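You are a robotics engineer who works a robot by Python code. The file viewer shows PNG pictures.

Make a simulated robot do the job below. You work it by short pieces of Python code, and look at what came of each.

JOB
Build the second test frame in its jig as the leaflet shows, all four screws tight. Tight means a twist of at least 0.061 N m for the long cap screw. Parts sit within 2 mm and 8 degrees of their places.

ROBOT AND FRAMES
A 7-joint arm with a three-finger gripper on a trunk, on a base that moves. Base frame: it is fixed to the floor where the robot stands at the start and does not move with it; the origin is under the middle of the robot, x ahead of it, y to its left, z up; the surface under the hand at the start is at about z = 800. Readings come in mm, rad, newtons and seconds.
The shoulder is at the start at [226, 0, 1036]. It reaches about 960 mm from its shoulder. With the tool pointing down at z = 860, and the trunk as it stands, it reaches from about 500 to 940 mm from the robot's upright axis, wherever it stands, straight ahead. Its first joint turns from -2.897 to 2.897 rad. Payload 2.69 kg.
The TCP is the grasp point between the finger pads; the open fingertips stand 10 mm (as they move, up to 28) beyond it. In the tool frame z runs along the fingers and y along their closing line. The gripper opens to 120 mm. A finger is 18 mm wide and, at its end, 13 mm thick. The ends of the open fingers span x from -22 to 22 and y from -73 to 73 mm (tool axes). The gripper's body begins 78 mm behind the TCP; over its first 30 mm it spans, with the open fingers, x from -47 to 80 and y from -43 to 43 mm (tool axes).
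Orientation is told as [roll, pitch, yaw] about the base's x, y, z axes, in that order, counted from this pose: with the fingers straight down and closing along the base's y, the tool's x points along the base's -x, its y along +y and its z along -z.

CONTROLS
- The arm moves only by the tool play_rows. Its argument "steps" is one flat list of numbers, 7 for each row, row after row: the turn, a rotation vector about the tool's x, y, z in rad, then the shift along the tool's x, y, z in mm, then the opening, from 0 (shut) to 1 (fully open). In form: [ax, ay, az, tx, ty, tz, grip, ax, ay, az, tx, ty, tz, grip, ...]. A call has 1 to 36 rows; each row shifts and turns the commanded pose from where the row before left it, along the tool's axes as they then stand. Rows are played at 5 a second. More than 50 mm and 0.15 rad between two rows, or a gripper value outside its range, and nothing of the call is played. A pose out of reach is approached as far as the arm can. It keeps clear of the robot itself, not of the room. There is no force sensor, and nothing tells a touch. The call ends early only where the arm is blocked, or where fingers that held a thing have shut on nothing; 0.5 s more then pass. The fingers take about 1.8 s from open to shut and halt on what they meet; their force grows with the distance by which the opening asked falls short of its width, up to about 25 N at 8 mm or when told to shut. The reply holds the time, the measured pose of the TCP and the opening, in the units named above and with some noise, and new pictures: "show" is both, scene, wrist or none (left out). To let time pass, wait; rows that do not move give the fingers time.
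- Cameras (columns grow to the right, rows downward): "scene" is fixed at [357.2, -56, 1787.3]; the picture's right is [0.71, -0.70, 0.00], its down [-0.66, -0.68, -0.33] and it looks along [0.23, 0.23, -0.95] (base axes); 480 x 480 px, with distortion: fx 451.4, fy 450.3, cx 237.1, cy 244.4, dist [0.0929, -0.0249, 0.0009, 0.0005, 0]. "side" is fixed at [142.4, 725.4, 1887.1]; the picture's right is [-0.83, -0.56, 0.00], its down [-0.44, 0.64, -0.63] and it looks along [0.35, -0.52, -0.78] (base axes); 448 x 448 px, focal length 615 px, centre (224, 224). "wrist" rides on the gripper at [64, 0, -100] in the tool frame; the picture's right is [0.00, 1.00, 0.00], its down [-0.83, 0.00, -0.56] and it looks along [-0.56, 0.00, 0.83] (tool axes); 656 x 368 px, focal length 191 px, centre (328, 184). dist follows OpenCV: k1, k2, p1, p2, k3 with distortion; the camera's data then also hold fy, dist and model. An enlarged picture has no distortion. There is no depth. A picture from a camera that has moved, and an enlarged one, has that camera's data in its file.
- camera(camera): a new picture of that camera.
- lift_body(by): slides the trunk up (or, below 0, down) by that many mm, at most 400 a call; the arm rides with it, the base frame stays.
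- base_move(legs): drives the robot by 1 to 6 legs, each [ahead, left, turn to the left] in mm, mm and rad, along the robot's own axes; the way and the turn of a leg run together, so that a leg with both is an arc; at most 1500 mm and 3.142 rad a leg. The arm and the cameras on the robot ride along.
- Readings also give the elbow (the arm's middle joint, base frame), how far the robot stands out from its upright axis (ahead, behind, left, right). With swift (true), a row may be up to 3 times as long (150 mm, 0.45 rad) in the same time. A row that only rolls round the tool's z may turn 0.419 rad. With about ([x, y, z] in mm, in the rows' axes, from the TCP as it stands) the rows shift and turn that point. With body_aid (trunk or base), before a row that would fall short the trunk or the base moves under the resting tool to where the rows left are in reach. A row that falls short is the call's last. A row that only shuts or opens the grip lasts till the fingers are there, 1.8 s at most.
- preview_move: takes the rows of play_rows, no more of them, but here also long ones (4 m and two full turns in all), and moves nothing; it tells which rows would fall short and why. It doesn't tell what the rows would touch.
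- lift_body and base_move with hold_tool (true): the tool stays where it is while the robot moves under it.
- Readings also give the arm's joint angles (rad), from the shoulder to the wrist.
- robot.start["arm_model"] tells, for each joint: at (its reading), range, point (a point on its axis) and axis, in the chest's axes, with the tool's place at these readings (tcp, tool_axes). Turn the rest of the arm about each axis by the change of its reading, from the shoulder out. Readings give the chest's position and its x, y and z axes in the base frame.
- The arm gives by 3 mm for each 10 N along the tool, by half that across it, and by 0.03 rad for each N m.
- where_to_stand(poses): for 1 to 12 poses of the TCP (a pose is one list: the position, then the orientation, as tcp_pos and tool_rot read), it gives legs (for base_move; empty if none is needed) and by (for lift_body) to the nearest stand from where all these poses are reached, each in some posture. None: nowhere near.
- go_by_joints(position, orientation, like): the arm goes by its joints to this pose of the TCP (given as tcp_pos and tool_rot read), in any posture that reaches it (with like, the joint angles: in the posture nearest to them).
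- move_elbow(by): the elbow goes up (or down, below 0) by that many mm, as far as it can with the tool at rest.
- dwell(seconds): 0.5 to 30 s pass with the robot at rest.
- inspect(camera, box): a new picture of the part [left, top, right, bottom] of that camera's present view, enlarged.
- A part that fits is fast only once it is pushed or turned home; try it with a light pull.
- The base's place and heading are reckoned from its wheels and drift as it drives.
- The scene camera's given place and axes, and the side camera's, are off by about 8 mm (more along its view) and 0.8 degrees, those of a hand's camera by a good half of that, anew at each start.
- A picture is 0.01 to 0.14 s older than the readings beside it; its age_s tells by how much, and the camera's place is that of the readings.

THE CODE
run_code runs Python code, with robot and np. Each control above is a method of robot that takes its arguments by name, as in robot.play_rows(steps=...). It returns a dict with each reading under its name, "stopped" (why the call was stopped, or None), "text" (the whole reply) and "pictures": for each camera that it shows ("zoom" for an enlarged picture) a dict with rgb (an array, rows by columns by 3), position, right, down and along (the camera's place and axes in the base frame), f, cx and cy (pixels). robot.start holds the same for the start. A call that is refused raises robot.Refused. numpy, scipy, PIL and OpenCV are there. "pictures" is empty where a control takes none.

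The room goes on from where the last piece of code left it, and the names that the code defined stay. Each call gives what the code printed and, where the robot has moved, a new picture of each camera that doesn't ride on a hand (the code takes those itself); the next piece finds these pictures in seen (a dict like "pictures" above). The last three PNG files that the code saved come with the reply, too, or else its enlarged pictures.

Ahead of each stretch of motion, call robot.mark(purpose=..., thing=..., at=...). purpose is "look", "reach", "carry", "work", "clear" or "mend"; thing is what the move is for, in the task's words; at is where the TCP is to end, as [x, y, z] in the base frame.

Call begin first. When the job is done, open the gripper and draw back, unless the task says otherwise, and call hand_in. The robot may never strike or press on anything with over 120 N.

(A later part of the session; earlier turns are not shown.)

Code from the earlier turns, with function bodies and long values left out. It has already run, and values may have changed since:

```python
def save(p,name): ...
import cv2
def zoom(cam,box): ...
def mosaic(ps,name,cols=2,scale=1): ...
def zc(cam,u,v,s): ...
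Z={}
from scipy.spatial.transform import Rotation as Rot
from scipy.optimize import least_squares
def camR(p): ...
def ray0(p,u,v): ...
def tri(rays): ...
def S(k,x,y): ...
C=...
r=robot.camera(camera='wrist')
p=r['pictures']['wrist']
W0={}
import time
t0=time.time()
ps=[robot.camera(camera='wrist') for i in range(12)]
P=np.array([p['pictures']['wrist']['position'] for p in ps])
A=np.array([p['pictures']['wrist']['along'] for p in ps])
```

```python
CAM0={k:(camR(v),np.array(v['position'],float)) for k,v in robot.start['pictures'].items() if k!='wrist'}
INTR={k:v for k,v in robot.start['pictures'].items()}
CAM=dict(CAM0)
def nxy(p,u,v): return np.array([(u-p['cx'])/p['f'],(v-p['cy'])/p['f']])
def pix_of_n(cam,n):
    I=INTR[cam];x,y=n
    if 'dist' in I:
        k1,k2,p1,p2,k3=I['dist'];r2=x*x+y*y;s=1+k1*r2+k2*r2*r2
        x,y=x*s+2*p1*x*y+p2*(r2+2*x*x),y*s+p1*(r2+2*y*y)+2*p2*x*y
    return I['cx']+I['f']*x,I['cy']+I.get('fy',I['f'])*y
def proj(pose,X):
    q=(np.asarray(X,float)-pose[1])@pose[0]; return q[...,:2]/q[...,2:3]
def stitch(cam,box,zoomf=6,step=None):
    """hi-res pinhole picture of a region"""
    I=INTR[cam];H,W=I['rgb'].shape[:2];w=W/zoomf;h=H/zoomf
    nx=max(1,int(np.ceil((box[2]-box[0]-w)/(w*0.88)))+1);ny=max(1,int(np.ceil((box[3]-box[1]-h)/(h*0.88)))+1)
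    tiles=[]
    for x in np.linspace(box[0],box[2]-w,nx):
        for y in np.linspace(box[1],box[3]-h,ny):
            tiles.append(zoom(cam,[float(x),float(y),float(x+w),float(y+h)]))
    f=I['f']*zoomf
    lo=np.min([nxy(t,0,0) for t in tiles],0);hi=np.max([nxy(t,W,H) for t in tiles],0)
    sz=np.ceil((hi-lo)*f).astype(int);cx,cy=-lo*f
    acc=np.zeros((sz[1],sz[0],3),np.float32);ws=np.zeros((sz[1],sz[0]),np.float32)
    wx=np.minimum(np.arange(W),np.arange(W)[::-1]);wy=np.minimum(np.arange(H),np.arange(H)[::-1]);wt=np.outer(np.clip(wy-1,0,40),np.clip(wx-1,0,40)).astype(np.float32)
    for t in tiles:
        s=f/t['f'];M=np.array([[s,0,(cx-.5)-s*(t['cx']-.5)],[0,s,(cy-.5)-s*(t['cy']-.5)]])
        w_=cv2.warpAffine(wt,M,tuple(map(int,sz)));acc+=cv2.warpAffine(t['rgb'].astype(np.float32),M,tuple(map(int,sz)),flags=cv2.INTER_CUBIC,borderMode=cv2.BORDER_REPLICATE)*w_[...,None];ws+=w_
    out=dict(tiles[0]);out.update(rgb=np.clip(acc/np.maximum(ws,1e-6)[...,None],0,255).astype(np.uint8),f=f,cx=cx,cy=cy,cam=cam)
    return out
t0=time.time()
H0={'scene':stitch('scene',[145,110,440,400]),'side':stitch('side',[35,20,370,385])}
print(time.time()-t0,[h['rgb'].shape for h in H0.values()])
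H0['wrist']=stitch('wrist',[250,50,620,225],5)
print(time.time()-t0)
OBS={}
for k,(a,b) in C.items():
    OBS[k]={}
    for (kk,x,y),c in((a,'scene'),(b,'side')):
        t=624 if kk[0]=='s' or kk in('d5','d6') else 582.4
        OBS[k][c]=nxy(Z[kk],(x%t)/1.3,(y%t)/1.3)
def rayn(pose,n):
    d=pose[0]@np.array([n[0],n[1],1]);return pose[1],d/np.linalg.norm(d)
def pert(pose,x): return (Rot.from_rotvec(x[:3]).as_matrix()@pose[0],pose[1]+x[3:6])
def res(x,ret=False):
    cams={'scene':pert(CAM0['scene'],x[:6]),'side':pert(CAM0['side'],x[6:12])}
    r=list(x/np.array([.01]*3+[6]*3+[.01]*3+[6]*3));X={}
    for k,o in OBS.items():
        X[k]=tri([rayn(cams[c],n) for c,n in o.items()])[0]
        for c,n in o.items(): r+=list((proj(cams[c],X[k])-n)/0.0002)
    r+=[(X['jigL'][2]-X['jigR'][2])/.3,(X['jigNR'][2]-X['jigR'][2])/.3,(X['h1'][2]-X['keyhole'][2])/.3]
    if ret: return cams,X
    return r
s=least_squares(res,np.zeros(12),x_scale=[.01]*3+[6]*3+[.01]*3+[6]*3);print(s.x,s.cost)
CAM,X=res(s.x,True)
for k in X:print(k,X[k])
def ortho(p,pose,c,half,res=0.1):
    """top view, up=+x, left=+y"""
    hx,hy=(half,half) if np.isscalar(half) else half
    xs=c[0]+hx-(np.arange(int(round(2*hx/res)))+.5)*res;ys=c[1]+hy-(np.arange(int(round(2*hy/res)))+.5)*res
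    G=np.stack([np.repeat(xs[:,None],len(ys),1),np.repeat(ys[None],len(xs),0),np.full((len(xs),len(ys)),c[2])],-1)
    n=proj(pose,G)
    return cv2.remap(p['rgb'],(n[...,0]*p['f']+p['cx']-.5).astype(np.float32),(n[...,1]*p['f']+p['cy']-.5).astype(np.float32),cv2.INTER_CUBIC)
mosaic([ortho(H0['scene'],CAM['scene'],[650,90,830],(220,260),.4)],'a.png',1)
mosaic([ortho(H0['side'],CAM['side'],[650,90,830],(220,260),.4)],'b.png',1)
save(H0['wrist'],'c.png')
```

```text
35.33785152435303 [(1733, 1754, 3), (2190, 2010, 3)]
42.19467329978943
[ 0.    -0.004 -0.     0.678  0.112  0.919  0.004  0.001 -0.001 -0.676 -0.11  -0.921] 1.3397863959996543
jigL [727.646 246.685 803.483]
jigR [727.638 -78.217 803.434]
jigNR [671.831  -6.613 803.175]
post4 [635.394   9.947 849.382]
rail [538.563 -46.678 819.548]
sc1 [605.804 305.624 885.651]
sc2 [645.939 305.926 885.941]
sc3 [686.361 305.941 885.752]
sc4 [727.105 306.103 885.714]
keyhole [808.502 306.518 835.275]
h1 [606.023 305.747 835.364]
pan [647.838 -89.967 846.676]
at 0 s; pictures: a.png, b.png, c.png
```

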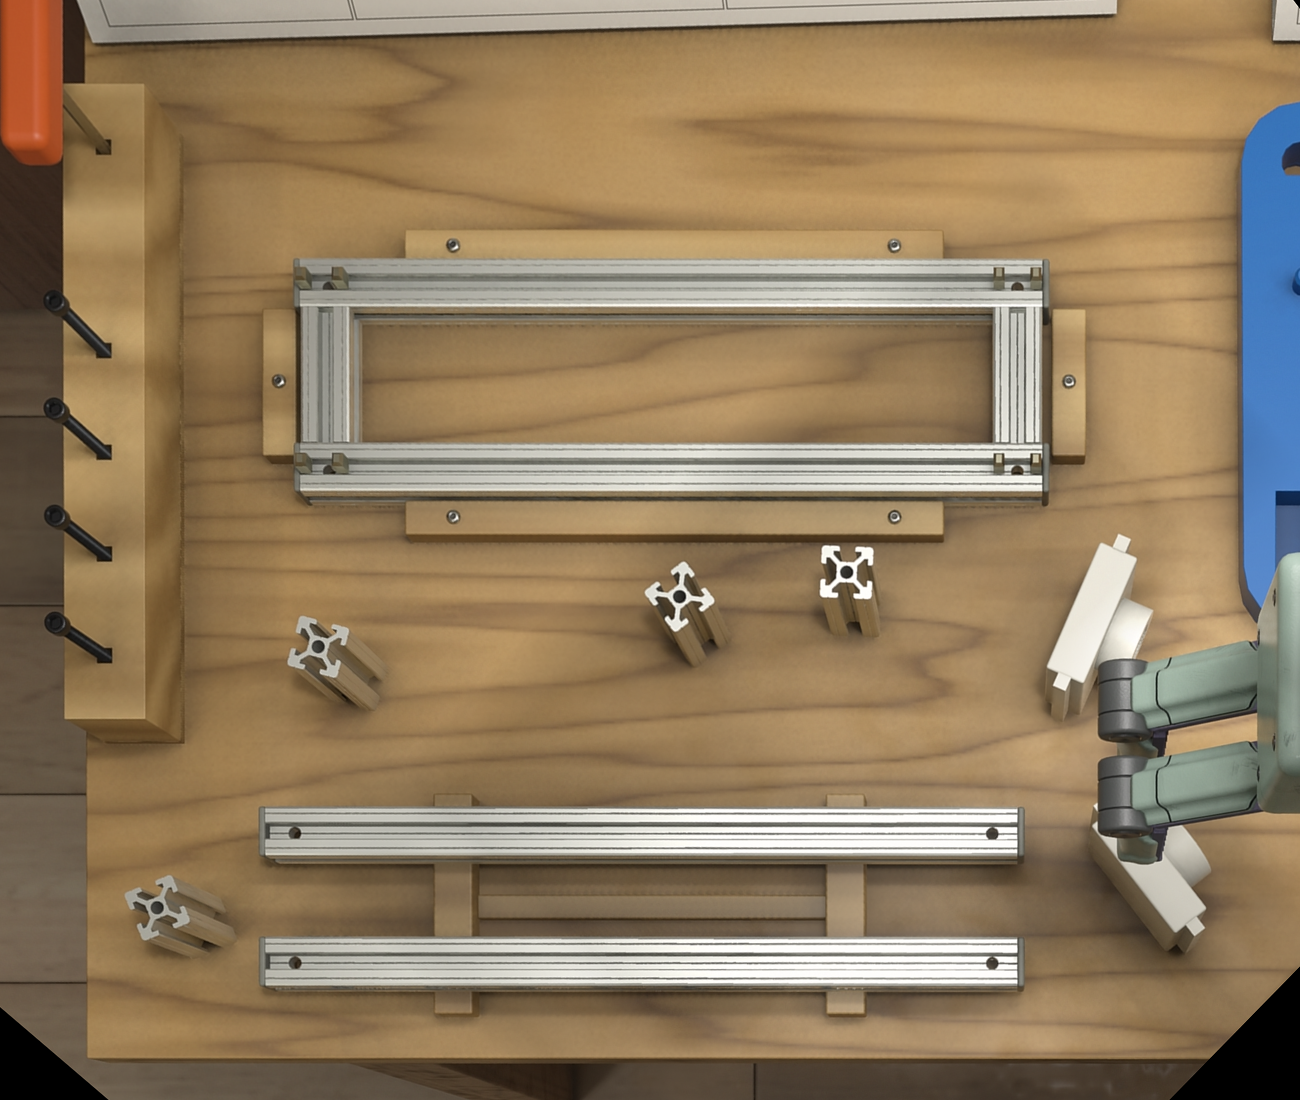

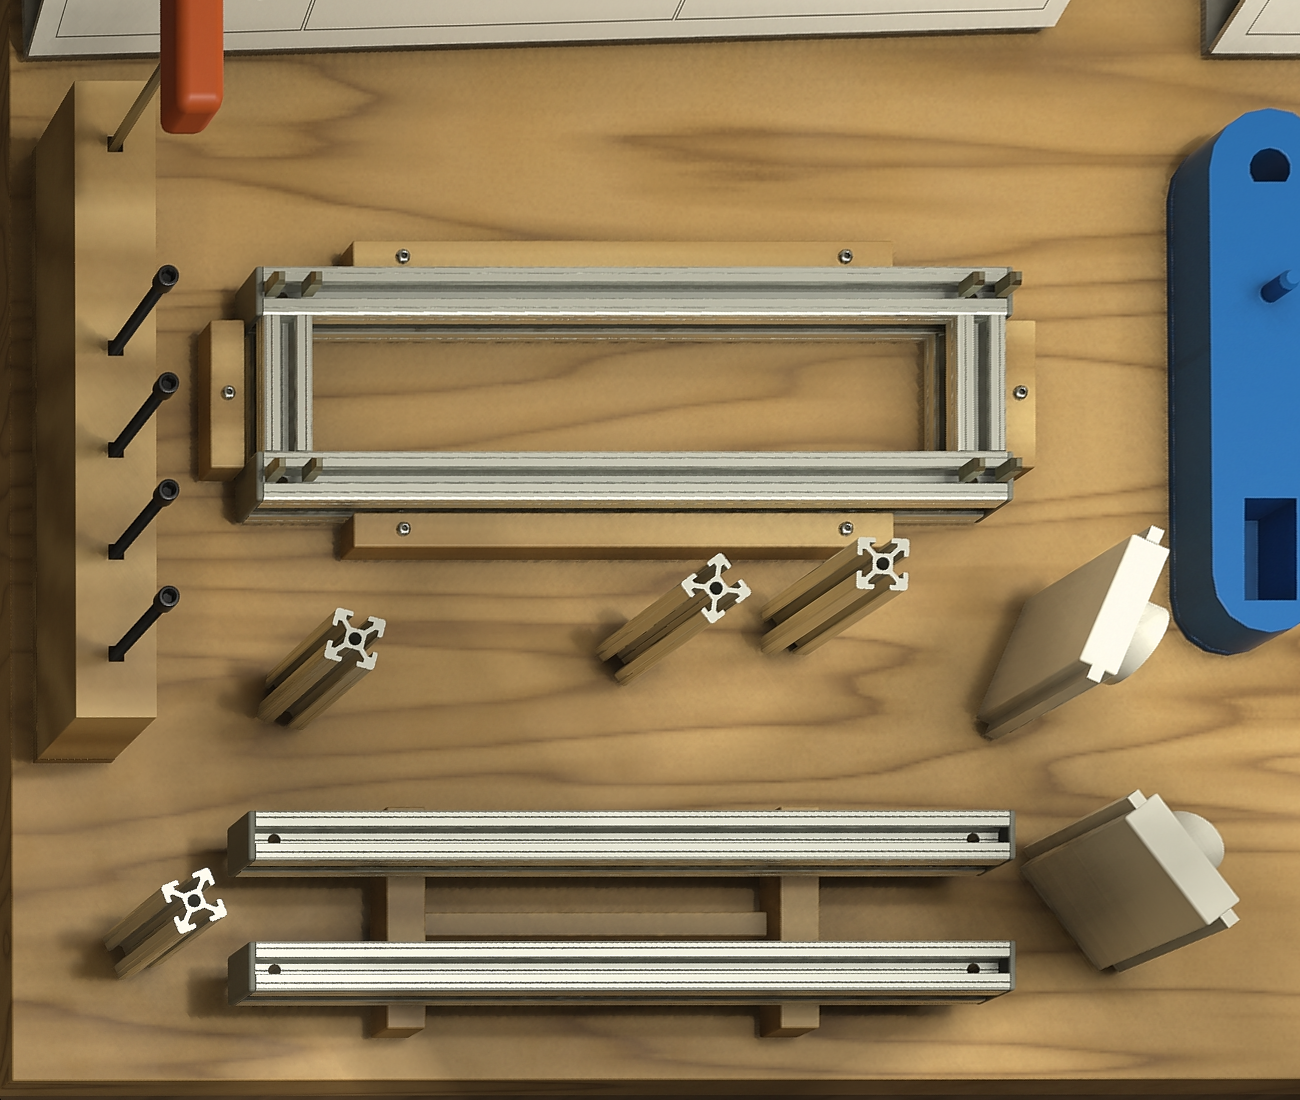

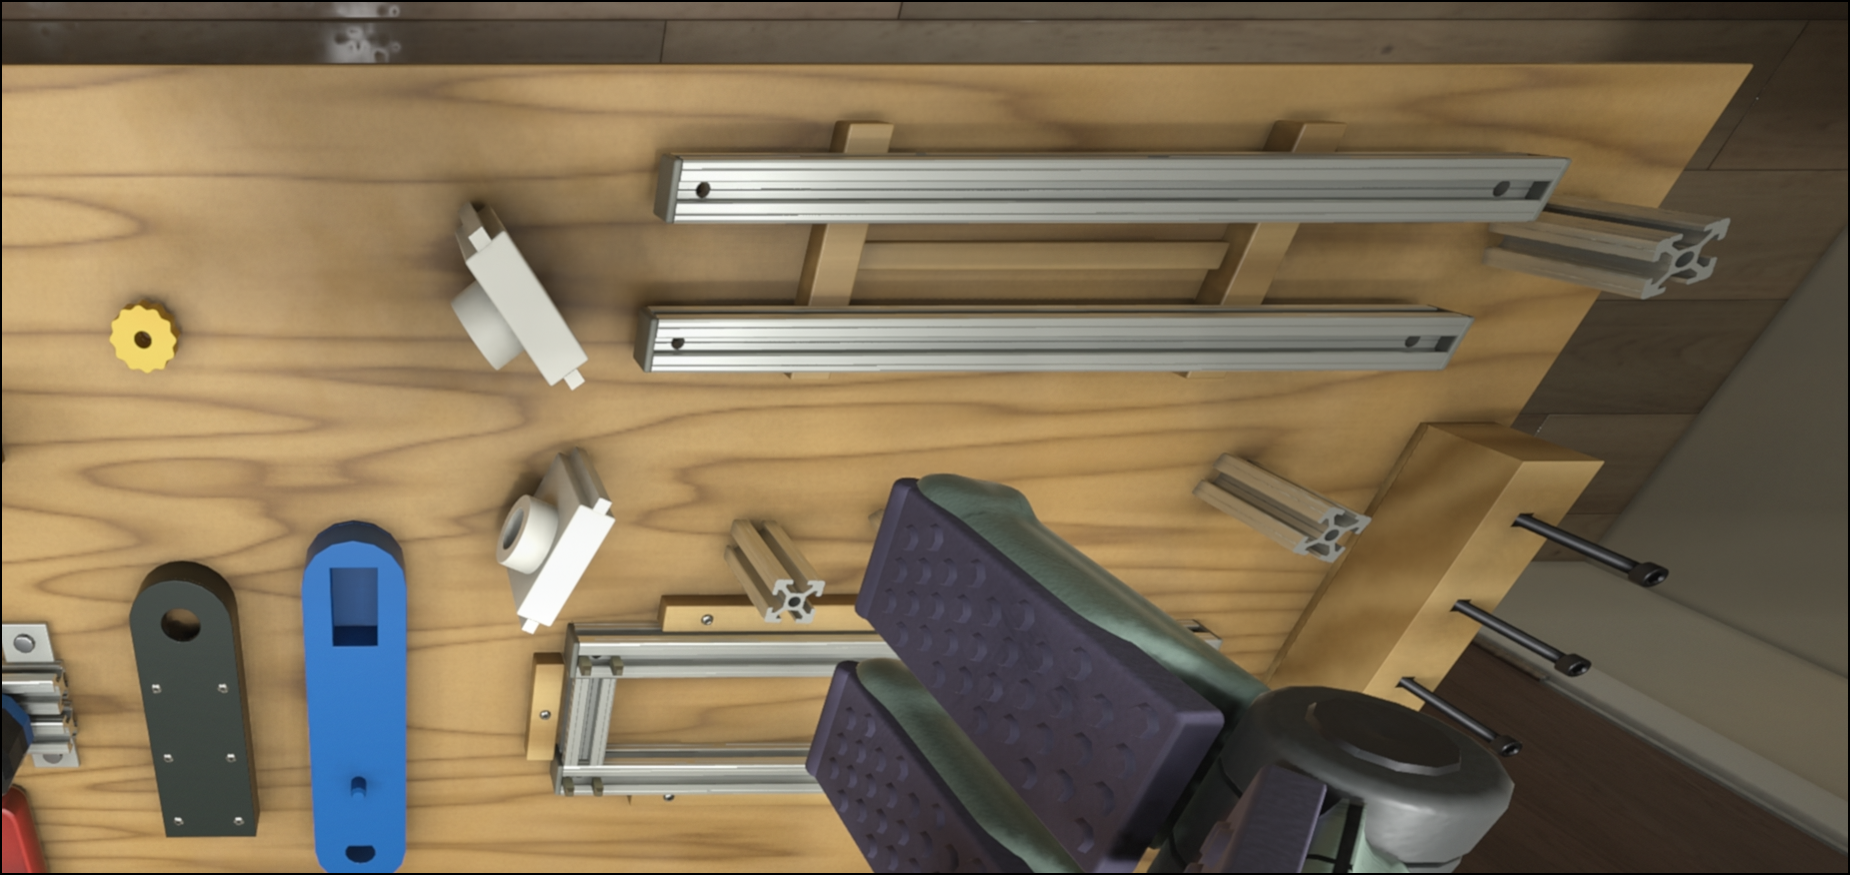

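```python
def opick(pose,c,half,res,u,v):
    hx,hy=(half,half) if np.isscalar(half) else half
    return proj(pose,[c[0]+hx-v*res,c[1]+hy-u*res,c[2]])
def hit(pose,n,z):
    o,d=rayn(pose,n);return o+d*(z-o[2])/d[2]
pk={'P1':((157,907),(195,901),(1685,258)),'P2':((318,646),(355,638),(1332,534)),'P3':((679,596),(716,588),None),'P4':((847,572),(883,563),(795,601)),
'RAL':((294,833),(274,839),(1412,341)),'RAR':((992,833),(973,839),(678,342)),'RBL':((294,963),(274,970),(1501,188)),'RBR':((992,963),(973,969),(703,189)),
'JL':((279,380),(229,392),None),'JR':((1069,380),(1021,392),(545,714)),'JNL':((453,516),(404,528),None),'JNR':((894,516),(846,528),(707,619)),'JFL':((453,244),(403,256),None),'JFR':((894,244),(846,256),(669,797)),
'S1':((55,621),(170,595),(1655,575)),'S2':((55,514),(170,488),(1578,666)),'S3':((55,407),(169,381),(1512,748)),'S4':((54,299),(169,273),None)}
Wp=(camR(H0['wrist']),H0['wrist']['position'])
OB={}
for k,(a,b,w) in pk.items():
    OB[k]={'scene':opick(CAM['scene'],[650,90,830],(220,260),.4,*a),'side':opick(CAM['side'],[650,90,830],(220,260),.4,*b)}
    if w: OB[k]['w0']=nxy(H0['wrist'],*w)
LM={k:tri([rayn(CAM[c],o[c]) for c in('scene','side')])[0] for k,o in OB.items()}
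PO={'scene':CAM['scene'],'side':CAM['side'],'w0':Wp};PI={'scene':H0['scene'],'side':H0['side'],'w0':H0['wrist']}
def tile(k,c,half=6,px=130,n=None):
    if n is None:
        if c not in OB[k]: return np.zeros((px,px,3),np.uint8)
        n=OB[k][c]
    X=hit(PO[c],n,LM[k][2]);im=ortho(PI[c],PO[c],X,half,2*half/px).copy()
    cv2.drawMarker(im,(px//2,px//2),(255,0,0),cv2.MARKER_CROSS,9,1);cv2.putText(im,k+' '+c,(2,12),0,.4,(0,255,0),1);return im
ks=list(OB)
mosaic([tile(k,c) for grp in(ks[:9],ks[9:]) for c in PO for k in grp],'a.png',9)
```

```text
at 0 s; pictures: a.png
```

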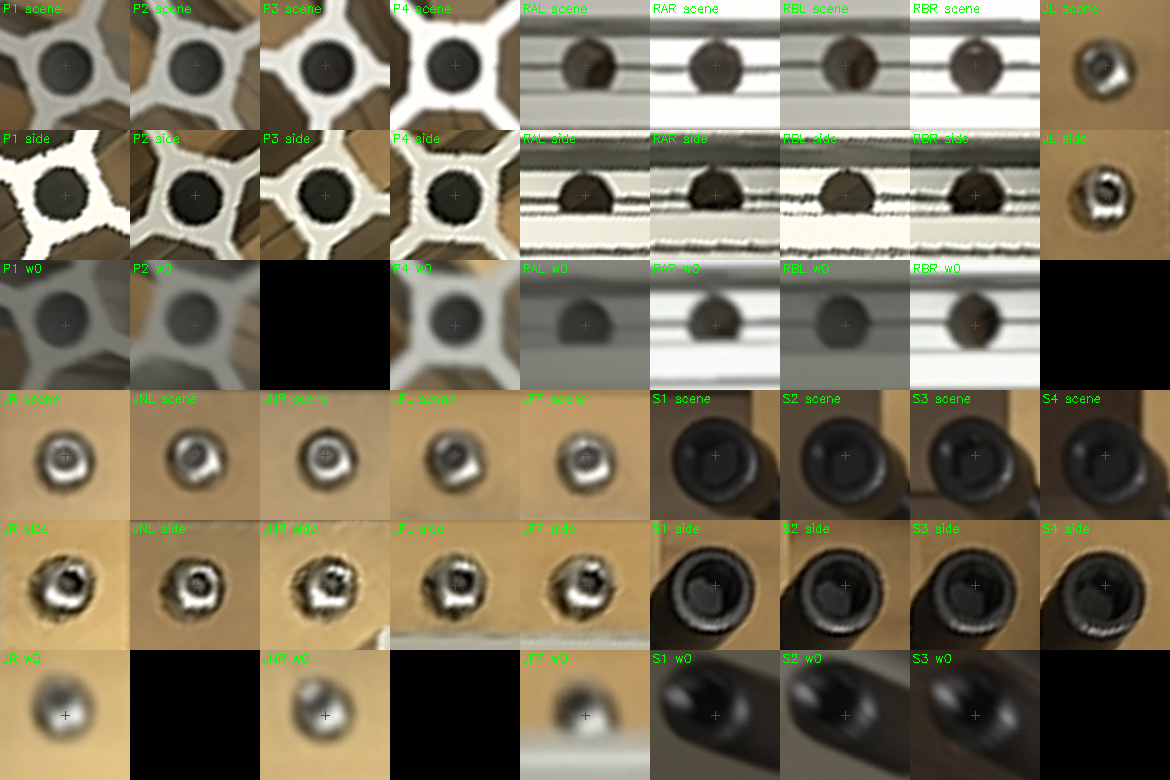

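```python
from scipy import ndimage as ndi
def gray(p):
    if 'g' not in p: p['g']=p['rgb'].astype(np.float32).mean(2)
    return p['g']
def samp(p,pose,X,img=None):
    n=proj(pose,X);return ndi.map_coordinates(gray(p) if img is None else img,[n[...,1]*p['f']+p['cy']-.5,n[...,0]*p['f']+p['cx']-.5],order=1,mode='nearest')
def circfit(p,pose,X,r=2.5,rng=.9,sign=1,free=False):
    X=np.array(X,float)
    for it in range(3):
        a=np.linspace(0,2*np.pi,72,endpoint=False);D=np.stack([np.cos(a),np.sin(a),0*a],1);rs=np.arange(r-rng-.5,r+rng+.5,.02)
        v=samp(p,pose,X+D[:,None]*rs[None,:,None]);g=sign*ndi.gaussian_filter1d(v,10,axis=1,order=1)[:,25:-25];rr=rs[25:-25][g.argmax(1)]
        s=least_squares(lambda q:np.r_[rr-D[:,:2]@q[:2]-r-q[2],q[2]*(0 if free else 3)],[0,0,0],loss='cauchy',f_scale=.08);X[:2]+=s.x[:2];rng=min(rng,.6)
    return X,r+s.x[2],np.median(np.abs(s.fun))
for k in OB:
    if k[0] in 'PR':
        for c in OB[k]:
            X,r_,e=circfit(PI[c],PO[c],hit(PO[c],OB[k][c],LM[k][2]));OB[k][c]=proj(PO[c],X);print(k,c,round(r_,2),round(e,3),end='; ')
man={'JL':((1099,66),(1107,192),None),'JR':((65,455),(71,583),(59,702)),'JNL':((191,455),(199,584),None),'JNR':((325,455),(335,582),(320,705)),'JFL':((450,455),(460,581),None),'JFR':((584,456),(593,581),None),
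'S1':((714,459),(713,593),None),'S2':((843,460),(843,592),None),'S3':((973,457),(974,593),None),'S4':((1104,459),(1104,594),None)}
for k,v in man.items():
    for c,q in zip(PO,v):
        if q is None: OB[k].pop(c,None);continue
        OB[k][c]=opick(PO[c],hit(PO[c],OB[k][c],LM[k][2]),6,12/130,q[0]%130,q[1]%130)
sig=np.array(([.01]*3+[6]*3)*2+[.006]*3+[3]*3)
def res(x,ret=False):
    cams={'scene':pert(CAM0['scene'],x[:6]),'side':pert(CAM0['side'],x[6:12]),'w0':pert(Wp,x[12:18])}
    r=list(x/sig);X={};E={}
    for k,o in OB.items():
        X[k],E[k]=tri([rayn(cams[c],n) for c,n in o.items()])
        for c,n in o.items(): r+=list((proj(cams[c],X[k])-n)/(0.0003 if c=='w0' else 0.00007)/(1 if k[0] in 'PR' else 2))
    for g in('J','P','R','S'):
        z=np.array([X[k][2] for k in X if k[0]==g]);r+=list((z-z.mean())/.15)
    r+=[(np.linalg.norm(X['RAL']-X['RAR'])-280)/ (SC),(np.linalg.norm(X['RBL']-X['RBR'])-280)/SC]
    if ret: return cams,X,E
    return r
for SC in(100,.1):
    s=least_squares(res,np.zeros(18),x_scale=sig);print('\n',s.x,s.cost)
    cams,X,E=res(s.x,True)
    for k in X:print(k,X[k],E[k])
```

```text
P1 scene 2.57 0.025; P1 side 2.55 0.05; P1 w0 2.55 0.031; P2 scene 2.55 0.015; P2 side 2.56 0.025; P2 w0 2.51 0.024; P3 scene 2.55 0.029; P3 side 2.56 0.041; P4 scene 2.54 0.02; P4 side 2.57 0.047; P4 w0 2.45 0.013; RAL scene 2.54 0.04; RAL side 2.57 0.046; RAL w0 2.49 0.049; RAR scene 2.5 0.044; RAR side 2.48 0.102; RAR w0 2.42 0.062; RBL scene 2.55 0.03; RBL side 2.51 0.069; RBL w0 2.54 0.021; RBR scene 2.51 0.034; RBR side 2.5 0.108; RBR w0 2.5 0.036; 
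 [-0.     0.002  0.004  3.276  1.803  6.537  0.001  0.003 -0.     0.158 -3.284 -1.865  0.01  -0.005 -0.002 -0.859  0.371 -1.165] 14.208403893601314
P1 [498.289 279.285 860.206] [0.04, 0.01, 0.04]
P2 [600.055 216.887 860.242] [0.05, 0.05, 0.03]
P3 [620.082  76.354 860.237] [0.04, 0.04]
P4 [629.82   11.431 860.255] [0.05, 0.04, 0.05]
RAL [532.675 234.593 830.822] [0.02, 0.07, 0.05]
RAR [533.685 -45.374 830.814] [0.05, 0.02, 0.03]
RBL [480.671 234.372 830.871] [0.01, 0.01, 0.01]
RBR [481.633 -45.558 830.898] [0.01, 0.0, 0.01]
JL [719.647 246.378 816.247] [0.1, 0.1]
JR [720.867 -75.667 816.117] [0.19, 0.18, 0.1]
JNL [664.642 175.182 816.428] [0.01, 0.01]
JNR [665.409  -4.846 816.246] [0.14, 0.06, 0.1]
JFL [775.155 175.595 816.157] [0.02, 0.02]
JFR [775.573  -4.262 816.544] [0.12, 0.12]
S1 [599.344 304.601 896.892] [0.1, 0.1]
S2 [639.242 304.734 897.044] [0.03, 0.03]
S3 [679.461 304.928 896.638] [0.04, 0.04]
S4 [719.465 305.155 896.993] [0.05, 0.05]

 [-0.     0.002  0.004  3.291  1.784  6.61   0.001  0.003 -0.     0.119 -3.149 -1.79   0.01  -0.005 -0.002 -0.851  0.338 -1.204] 14.242402140208517
P1 [498.304 279.333 860.112] [0.04, 0.01, 0.04]
P2 [600.088 216.923 860.147] [0.05, 0.05, 0.03]
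P3 [620.118  76.365 860.142] [0.04, 0.04]
P4 [629.858  11.432 860.16 ] [0.05, 0.04, 0.05]
RAL [532.696 234.633 830.722] [0.02, 0.07, 0.05]
RAR [533.707 -45.383 830.714] [0.05, 0.02, 0.03]
RBL [480.684 234.413 830.771] [0.01, 0.01, 0.01]
RBR [481.646 -45.567 830.798] [0.01, 0.0, 0.01]
JL [719.699 246.419 816.145] [0.1, 0.1]
JR [720.918 -75.681 816.017] [0.19, 0.18, 0.1]
JNL [664.685 175.211 816.327] [0.01, 0.01]
JNR [665.452  -4.849 816.145] [0.14, 0.06, 0.1]
JFL [775.217 175.624 816.056] [0.02, 0.02]
JFR [775.634  -4.263 816.444] [0.11, 0.11]
S1 [599.378 304.653 896.803] [0.1, 0.1]
S2 [639.282 304.786 896.955] [0.03, 0.03]
S3 [679.509 304.98  896.549] [0.04, 0.04]
S4 [719.519 305.206 896.903] [0.05, 0.05]
at 0 s; pictures: none, as the robot has not moved
```

```python
d=(X['RAL']-X['RAR'])+(X['RBL']-X['RBR']);yaw=np.arctan2(-d[0],d[1]);c0=np.array([650,100,830.])
Rz=lambda a:Rot.from_rotvec([0,0,a]).as_matrix()
A=Rz(-yaw);dz=860-np.mean([X[k][2] for k in X if k[0]=='P'])
tw=lambda P:A@(P-c0)+c0+[0,0,dz]
LM={k:tw(v) for k,v in X.items()}
PO={k:(A@v[0],tw(v[1])) for k,v in cams.items()};CAM={k:PO[k] for k in('scene','side')}
for k in LM:print(k,LM[k])
def grid(im,c,half,res,step=5,lab=''):
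    im=im.copy();hx,hy=(half,half) if np.isscalar(half) else half;H,W=im.shape[:2]
    for x in np.arange(np.ceil((c[0]-hx)/step)*step,c[0]+hx,step):
        v=int((c[0]+hx-x)/res);cv2.putText(im,'%g'%x,(0,v+4),0,.35,(255,255,0),1)
        for y in np.arange(np.ceil((c[1]-hy)/step)*step,c[1]+hy,step):
            u=int((c[1]+hy-y)/res);cv2.drawMarker(im,(u,v),(255,0,0),cv2.MARKER_CROSS,5,1);cv2.putText(im,'%g'%y,(u-10,H-3),0,.35,(255,255,0),1)
    cv2.putText(im,lab,(40,14),0,.5,(0,255,0),1);return im
def og(c,P,half,res,step=5): return grid(ortho(PI[c],PO[c],P,half,res),P,half,res,step,c+' z%g'%P[2])
mosaic([og(c,[x,y,z],16,.1) for z in (820,828) for c in('scene','side') for x in(758,682) for y in(225,-55)],'a.png',4)
mosaic([og(c,[x,y,858],40,.2,10) for x,y in((615,-85),(515,-108)) for c in('scene','side','w0')],'b.png',3)
```

```text
P1 [498.937 279.867 859.971]
P2 [600.5   217.099 860.007]
P3 [620.035  76.471 860.002]
P4 [629.547  11.503 860.02 ]
RAL [533.171 235.046 830.582]
RAR [533.196 -44.973 830.574]
RBL [481.158 235.008 830.631]
RBR [481.134 -44.973 830.657]
JL [720.214 246.173 816.005]
JR [720.299 -75.929 815.876]
JNL [664.95  175.159 816.186]
JNR [665.083  -4.902 816.004]
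JFL [775.482 175.183 815.916]
JFR [775.266  -4.705 816.304]
S1 [600.099 304.83  896.662]
S2 [640.004 304.823 896.814]
S3 [680.231 304.875 896.408]
S4 [720.241 304.96  896.763]
at 0 s; pictures: a.png, b.png
```

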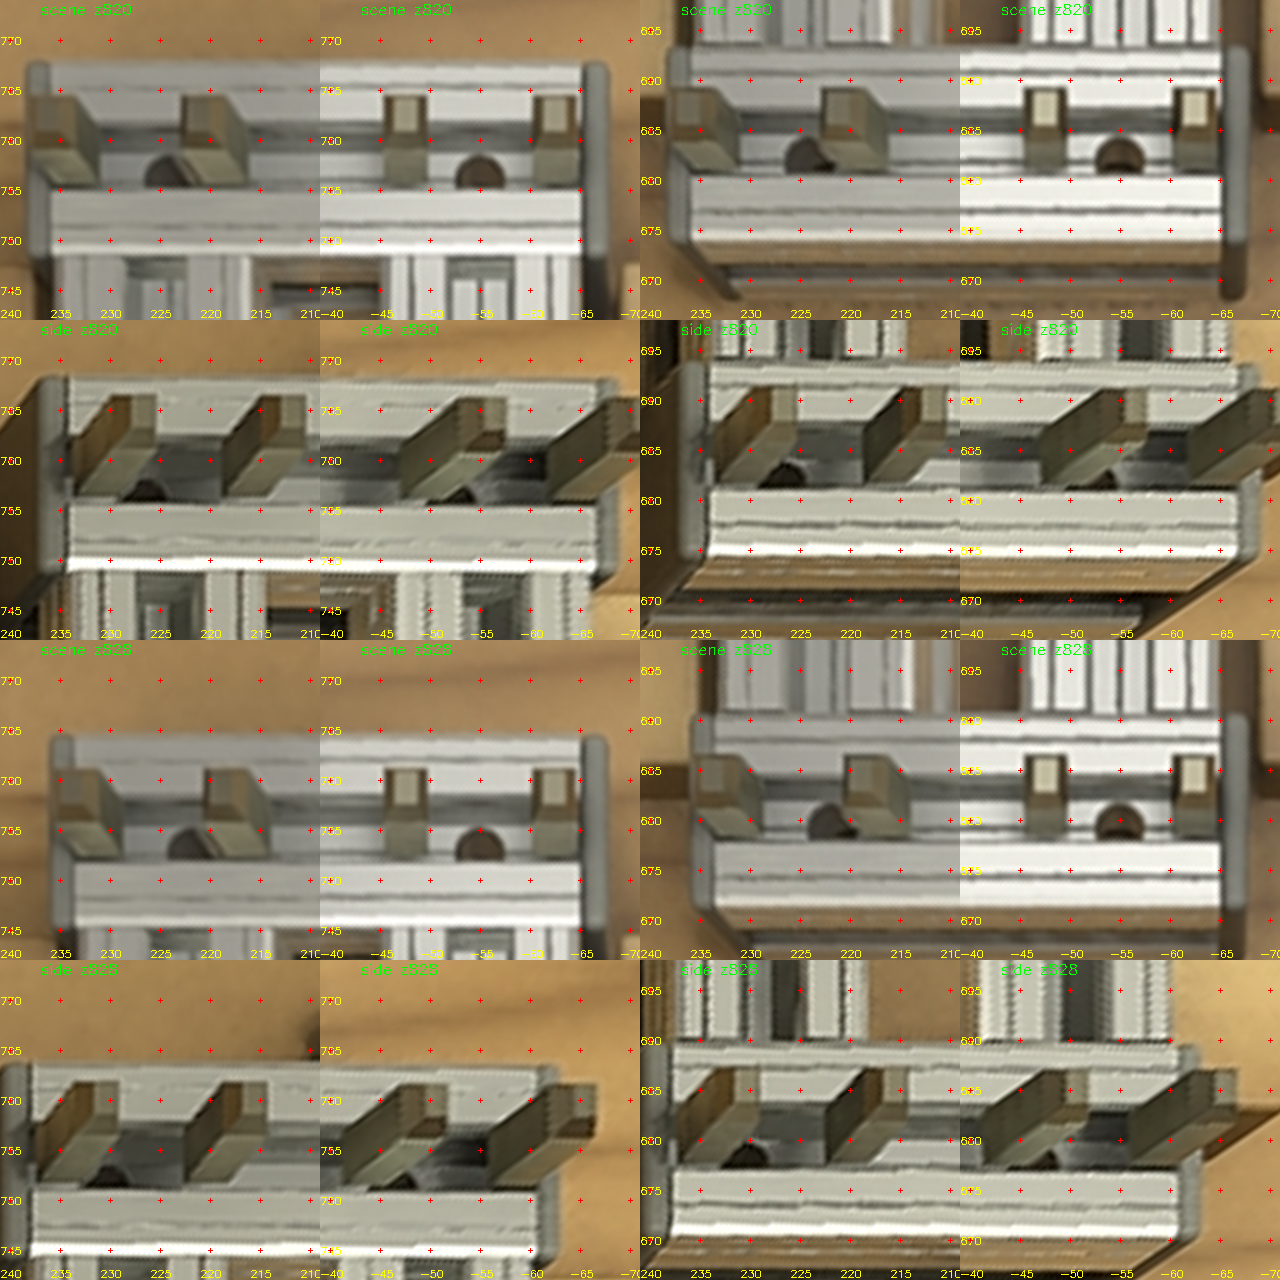

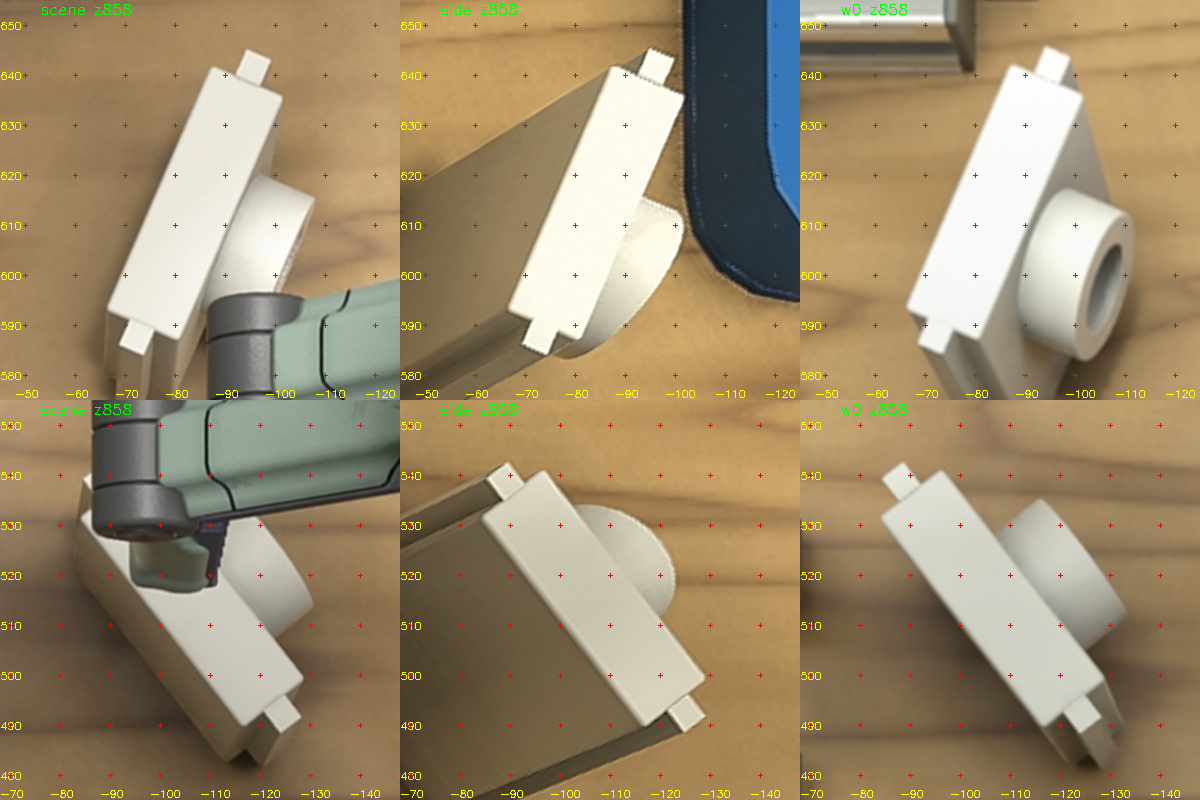

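```python
def plane(p,pose,c,eu,ev,hu,hv,res=.1,step=5,lab='',v0=None,gain=1):
    """picture rectified on the plane c+a*eu+b*ev (a right, b up)"""
    c=np.array(c,float);eu=np.array(eu,float);ev=np.array(ev,float)
    a=-hu+(np.arange(int(round(2*hu/res)))+.5)*res;b=hv-(np.arange(int(round(2*hv/res)))+.5)*res
    n=proj(pose,c+a[None,:,None]*eu+b[:,None,None]*ev)
    im=cv2.remap(p['rgb'],(n[...,0]*p['f']+p['cx']-.5).astype(np.float32),(n[...,1]*p['f']+p['cy']-.5).astype(np.float32),cv2.INTER_CUBIC)
    if gain!=1: im=(255*(im/255.)**(1/gain)).astype(np.uint8)
    if v0 is None: v0=c[2] if ev[2]>.9 else 0
    if step:
      for y in np.arange(np.ceil((v0-hv)/step)*step,v0+hv,step):
        v=int((v0+hv-y)/res);cv2.putText(im,'%g'%y,(0,v+4),0,.35,(255,255,0),1)
        for x in np.arange(np.ceil(-hu/step)*step,hu,step):
            u=int((x+hu)/res);cv2.drawMarker(im,(u,v),(255,0,0),cv2.MARKER_CROSS,5,1);cv2.putText(im,'%g'%x,(u-8,im.shape[0]-3),0,.35,(255,255,0),1)
    cv2.putText(im,lab,(40,14),0,.5,(0,255,0),1);return im
# yaw of posts from their profile
def postyaw(p,pose,X):
    a=np.radians(np.arange(0,360,.5));rs=np.arange(5,8.1,.25)
    v=samp(p,pose,X+np.stack([np.cos(a),np.sin(a),0*a],1)[:,None]*rs[None,:,None],p['rgb'][...,2].astype(np.float32)).mean(1)
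    v=np.clip((v-np.percentile(v,70))/(np.percentile(v,92)-np.percentile(v,70)),.3,.8)
    return (np.degrees(np.angle((v*np.exp(4j*a)).sum())/4)-45+45)%90-45
PY={}
for k in('P1','P2','P3','P4'):
    ys=[postyaw(PI[c],PO[c],LM[k]) for c in OB[k]];PY[k]=np.mean(ys[:2]);print(k,np.round(ys,2))
ez=np.array([0,0,1.])
ims=[]
R=Rz(np.radians(PY['P4']))
for c in('scene','side','w0'): ims.append(plane(PI[c],PO[c],LM['P4']-10*R[:,0]-[0,0,30],-R[:,1],ez,16,36,.125,lab=c))
R=Rz(np.radians(-23.5));pc=np.array([614.4,-83.7,830])
ims2=[plane(PI['side'],PO['side'],pc+7.5*R[:,1],-R[:,0],ez,36,36,.125,lab='back'),plane(PI['w0'],PO['w0'],pc-19.5*R[:,1],R[:,0],ez,24,36,.125,lab='boss')]
mosaic([np.hstack(ims+ims2)],'a.png',1)
def facing(c,X):
    d=np.array(X)-PO[c][1];d[2]=0;d/=np.linalg.norm(d);return np.array([d[1],-d[0],0])
ims=[plane(PI[c],PO[c],[LM[k][0],LM[k][1],875],facing(c,LM[k]),ez,10,35,.1,lab=k+c,gain=1.6) for k in('S1','S4') for c in('scene','side')]
ims+=[plane(PI['w0'],PO['w0'],[LM['S1'][0],LM['S1'][1],875],facing('w0',LM['S1']),ez,10,35,.1,lab='w0',gain=1.6)]
mosaic(ims,'b.png',5)
ims=[plane(PI[c],PO[c],[800.2,305,895],[1,0,0],ez,55,60,.25,10,lab=c) for c in('scene','side')]+[og(c,[800,305,935],(60,30),.25,10) for c in('scene','side')]
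mosaic([np.hstack(ims)],'c.png',1)
```

```text
P1 [22.26 22.1  22.09]
P2 [-14.9 -14.9 -14.8]
P3 [37.74 37.8 ]
P4 [-2.3  -2.19 -2.03]
at 0 s; pictures: a.png, b.png, c.png
```

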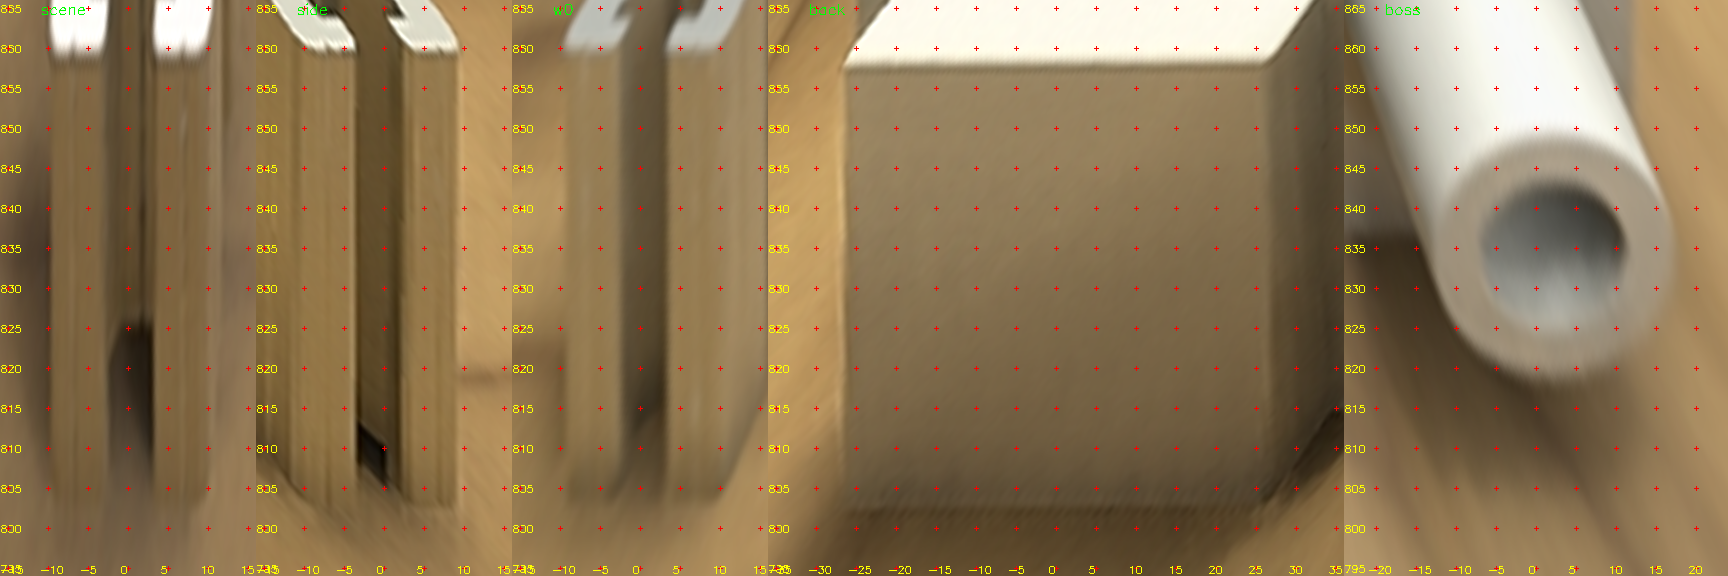

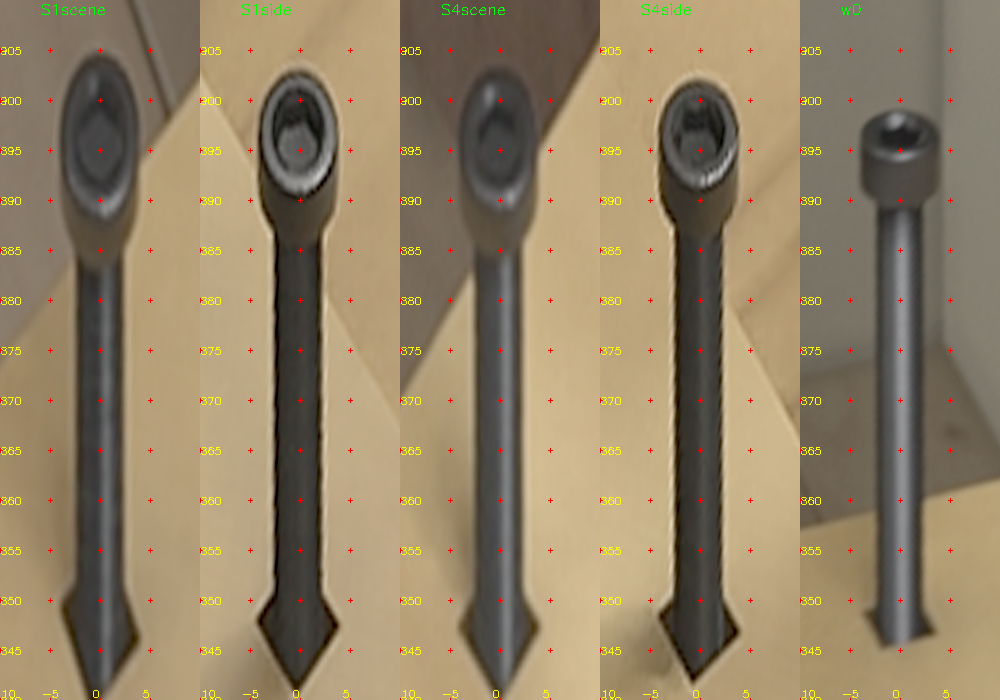

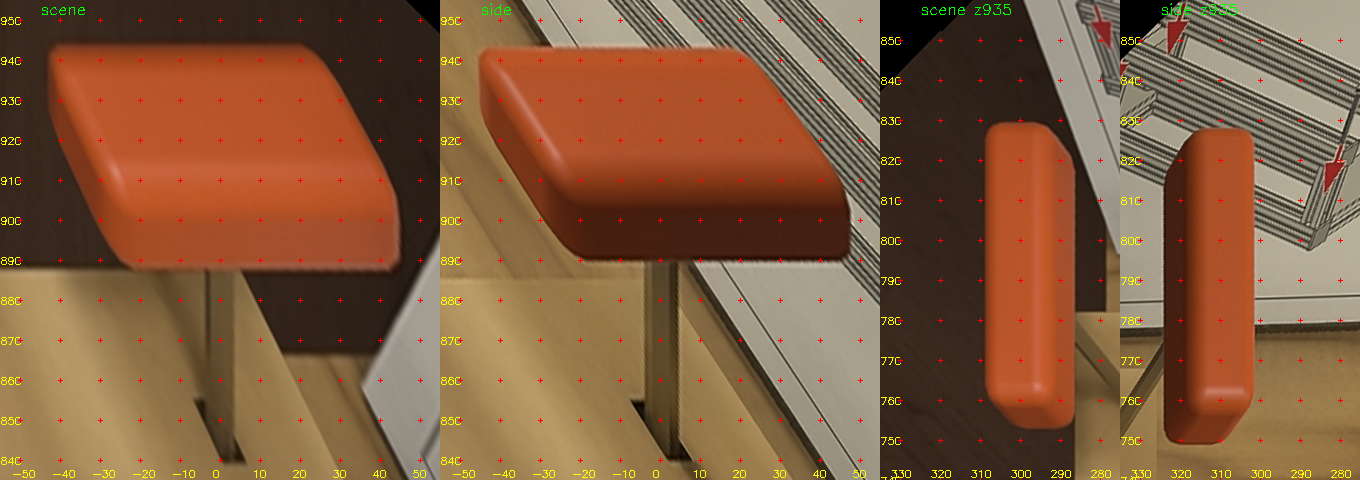

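```python
FW=stitch('wrist',[120,130,560,290],4)
PI['f0']=FW;PO['f0']=PO['w0']
print(PO['w0'])
R0=np.diag([-1.,1,-1])
def Rof(rpy): return Rot.from_euler('xyz',rpy).as_matrix()@R0
T0=np.array(robot.start['tcp_pos'])
ims=[plane(PI[c],PO[c],[499,y,1105],[1,0,0],ez,32,32,.15,lab=c+str(y),gain=2) for c,y in(('f0',-218),('side',-218),('f0',-98))]
mosaic(ims,'a.png',3)
```

```text
(array([[ 0.   ,  0.828,  0.56 ],
       [ 1.   , -0.005,  0.007],
       [ 0.009,  0.56 , -0.828]]), array([ 433.142, -157.099, 1198.655]))
at 0 s; pictures: a.png
```

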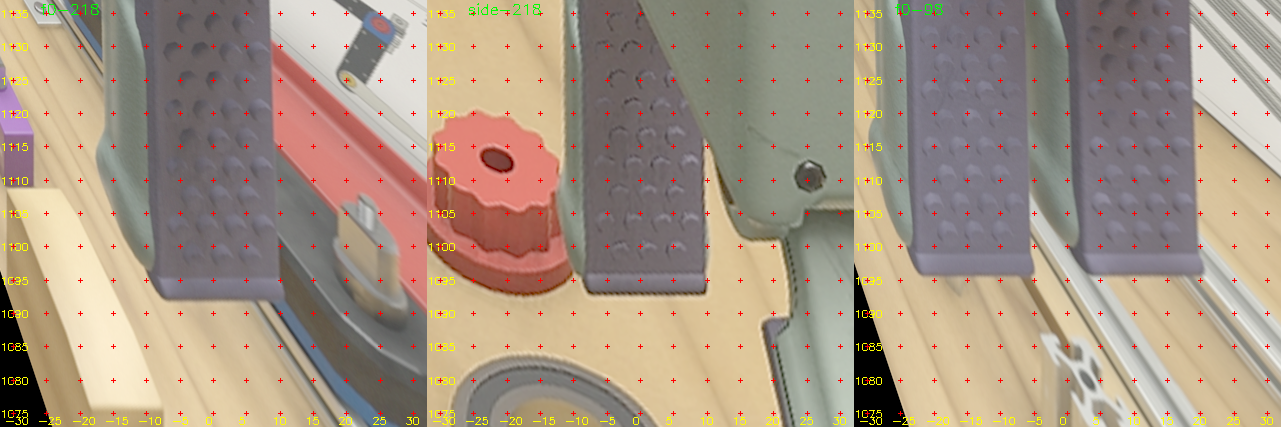

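```python
GX0,GY0,GR,GH,GW=860.,330.,.5,860,1200
def tortho(p,pose,z,img=None):
    R,t=pose;K=np.array([[p['f'],0,p['cx']-.5],[0,p['f'],p['cy']-.5],[0,0,1]])
    M=K@R.T@np.array([[0,-GR,GX0-t[0]],[-GR,0,GY0-t[1]],[0,0,z-t[2]]])
    im=cv2.warpPerspective(p['rgb'],M,(GW,GH),flags=cv2.INTER_LINEAR|cv2.WARP_INVERSE_MAP)
    dep=M[2,0]*np.arange(GW)[None]+M[2,1]*np.arange(GH)[:,None]+M[2,2];im[dep<5]=0
    return im
def woodmask(im):
    f=cv2.GaussianBlur(im.astype(np.float32),(0,0),1)+1;r,g,b=f[...,0],f[...,1],f[...,2]
    m=(r>45)&(g/r>.62)&(g/r<.9)&(b/r<.68)
    return cv2.erode(m.astype(np.uint8),np.ones((7,7),np.uint8)).astype(np.float32)
def band(im,m,s1,s2):
    L=np.log(im[...,:2].astype(np.float32).mean(2)+5)*m
    G=lambda a,s:cv2.GaussianBlur(a,(0,0),s)
    return (G(L,s1)/(G(m,s1)+1e-4)-G(L,s2)/(G(m,s2)+1e-4))*m
PS=20
def psum(a): 
    b=a.reshape(GH//PS,PS,GW//PS,PS).sum((1,3));return b[:-1,:-1]+b[1:,:-1]+b[:-1,1:]+b[1:,1:]
PX=np.stack(np.broadcast_arrays(GX0-GR*(PS*np.arange(1,GH//PS)[:,None]-.5),GY0-GR*(PS*np.arange(1,GW//PS)[None]-.5),0.),-1)
def boxmask(pose,boxes,z):
    m=np.ones((GH,GW),np.uint8)
    for lo,hi in boxes:
        P=np.array([[x,y,zz] for x in(lo[0],hi[0]) for y in(lo[1],hi[1]) for zz in(lo[2],min(hi[2],pose[1][2]-15))],float)
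        d=P-pose[1];Q=pose[1]+d*((z-pose[1][2])/d[:,2])[:,None]
        cv2.fillConvexPoly(m,cv2.convexHull(np.stack([(GY0-Q[:,1])/GR,(GX0-Q[:,0])/GR],1).astype(np.int32)),0)
    return cv2.erode(m,np.ones((11,11),np.uint8)).astype(np.float32)
FIX=[([672,-68,802],[694,238,823]),([747,-68,802],[769,238,823]),([680,-66,802],[760,-44,823]),([680,214,802],[760,236,823]),([688,-84,802],[752,-66,815]),([688,236,802],[752,254,815]),([657,-26,802],[673,196,815]),([768,-26,802],[784,196,815]),([574,288,802],[826,322,848]),([455,158,802],[545,178,817]),([455,-1,802],[545,19,817]),([490,0,802],[512,170,812]),([300,-400,802],[437,400,803]),([300,318,802],[900,400,803])]
MOV={k:(list(LM[k][:2]-14)+[802],list(LM[k][:2]+14)+[860]) for k in PY}
def tablepose(p,pose,z=None,boxes=None,ref=None,verb=True,coarse=True):
    z=ZT if z is None else z;ref=REF if ref is None else ref
    boxes=FIX+list(MOV.values()) if boxes is None else boxes
    for s1,s2,thr in ([(5,14,.5)]*3+[(3,9,.6)]*2 if coarse else [])+[(1.6,6,.75)]*4:
        im=tortho(p,pose,z);m0=woodmask(im)*boxmask(pose,boxes,z)
        N=np.diag([1/.02**2]*3+[1/10**2]*3);B=np.zeros(6);cnt=0
        for rim,rm in ref:
            m=m0*rm;I=band(im,m,s1,s2);Rf=band(rim,m,s1,s2);me=cv2.erode(m,np.ones((5,5),np.uint8));I*=m
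            gv,gu=np.gradient(Rf);gx=-gv/GR*me;gy=-gu/GR*me;I*=me;Rf*=me
            rr,ii,ri=psum(Rf*Rf),psum(I*I),psum(Rf*I);ncc=ri/np.sqrt(rr*ii+1e-12);al=np.sqrt(rr/(ii+1e-12));ar=psum(me)
            ok=(ncc>thr)&(ar>500)&(al>.5)&(al<2.2)
            Hm=np.stack([psum(gx*gx),psum(gx*gy),psum(gx*gy),psum(gy*gy)],-1)[ok].reshape(-1,2,2)
            b=np.stack([al*psum(gx*I)-psum(gx*Rf),al*psum(gy*I)-psum(gy*Rf)],-1)[ok]
            X=PX[ok]+[0,0,z];d=X-pose[1];w=1/(rr[ok]/ar[ok]*2*(1.02-ncc[ok]))/(40*s1*s1)/(1+(np.linalg.norm(d,axis=1)/ (1.5*abs(d[:,2])))**4)
            J=np.zeros((len(X),3,6))
            for i in range(3): J[:,:,i]=np.cross(np.eye(3)[i],d);J[:,i,3+i]=1
            J=J[:,:2]-(d[:,:2]/d[:,2:3])[:,:,None]*J[:,2:3]
            N+=np.einsum('n,nai,nab,nbj->ij',w,J,Hm,J);B+=np.einsum('n,nai,na->i',w,J,b);cnt+=ok.sum()
        x=np.linalg.solve(N,B);pose=pert(pose,x)
    cov=np.linalg.inv(N)
    if verb: print('patches',cnt,'last step',np.abs(x[3:]).max().round(3),'sd',np.sqrt(np.diag(cov))*[1e3,1e3,1e3,1,1,1])
    return pose,cov
def mkref(c,z):
    im=tortho(PI[c],PO[c],z);return im,woodmask(im)*boxmask(PO[c],FIX+list(MOV.values()),z)
for z in np.arange(801,803.6,.25):
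    (a,ma),(b,mb)=mkref('scene',z),mkref('side',z);m=ma*mb;A_,B_=np.clip(band(a,m,1,5),-.05,.05),np.clip(band(b,m,1,5),-.05,.05)
    print(z,[round(float((A_[s]*B_[s]).sum()/np.sqrt((A_[s]**2).sum()*(B_[s]**2).sum())),4) for s in(np.s_[:430,:450],np.s_[:430,450:],np.s_[430:,:450],np.s_[430:,450:])])
```

```text
801.0 [0.906, 0.9376, 0.9331, 0.8769]
801.25 [0.922, 0.945, 0.9394, 0.882]
801.5 [0.936, 0.9506, 0.947, 0.8849]
801.75 [0.9473, 0.9547, 0.9538, 0.8881]
802.0 [0.956, 0.9559, 0.9575, 0.8886]
802.25 [0.962, 0.9548, 0.9567, 0.8895]
802.5 [0.964, 0.9513, 0.9549, 0.8891]
802.75 [0.9633, 0.9453, 0.9517, 0.886]
803.0 [0.9601, 0.9377, 0.9444, 0.8761]
803.25 [0.9543, 0.9279, 0.9372, 0.8616]
803.5 [0.9466, 0.9175, 0.9279, 0.8487]
at 0 s; pictures: none, as the robot has not moved
```

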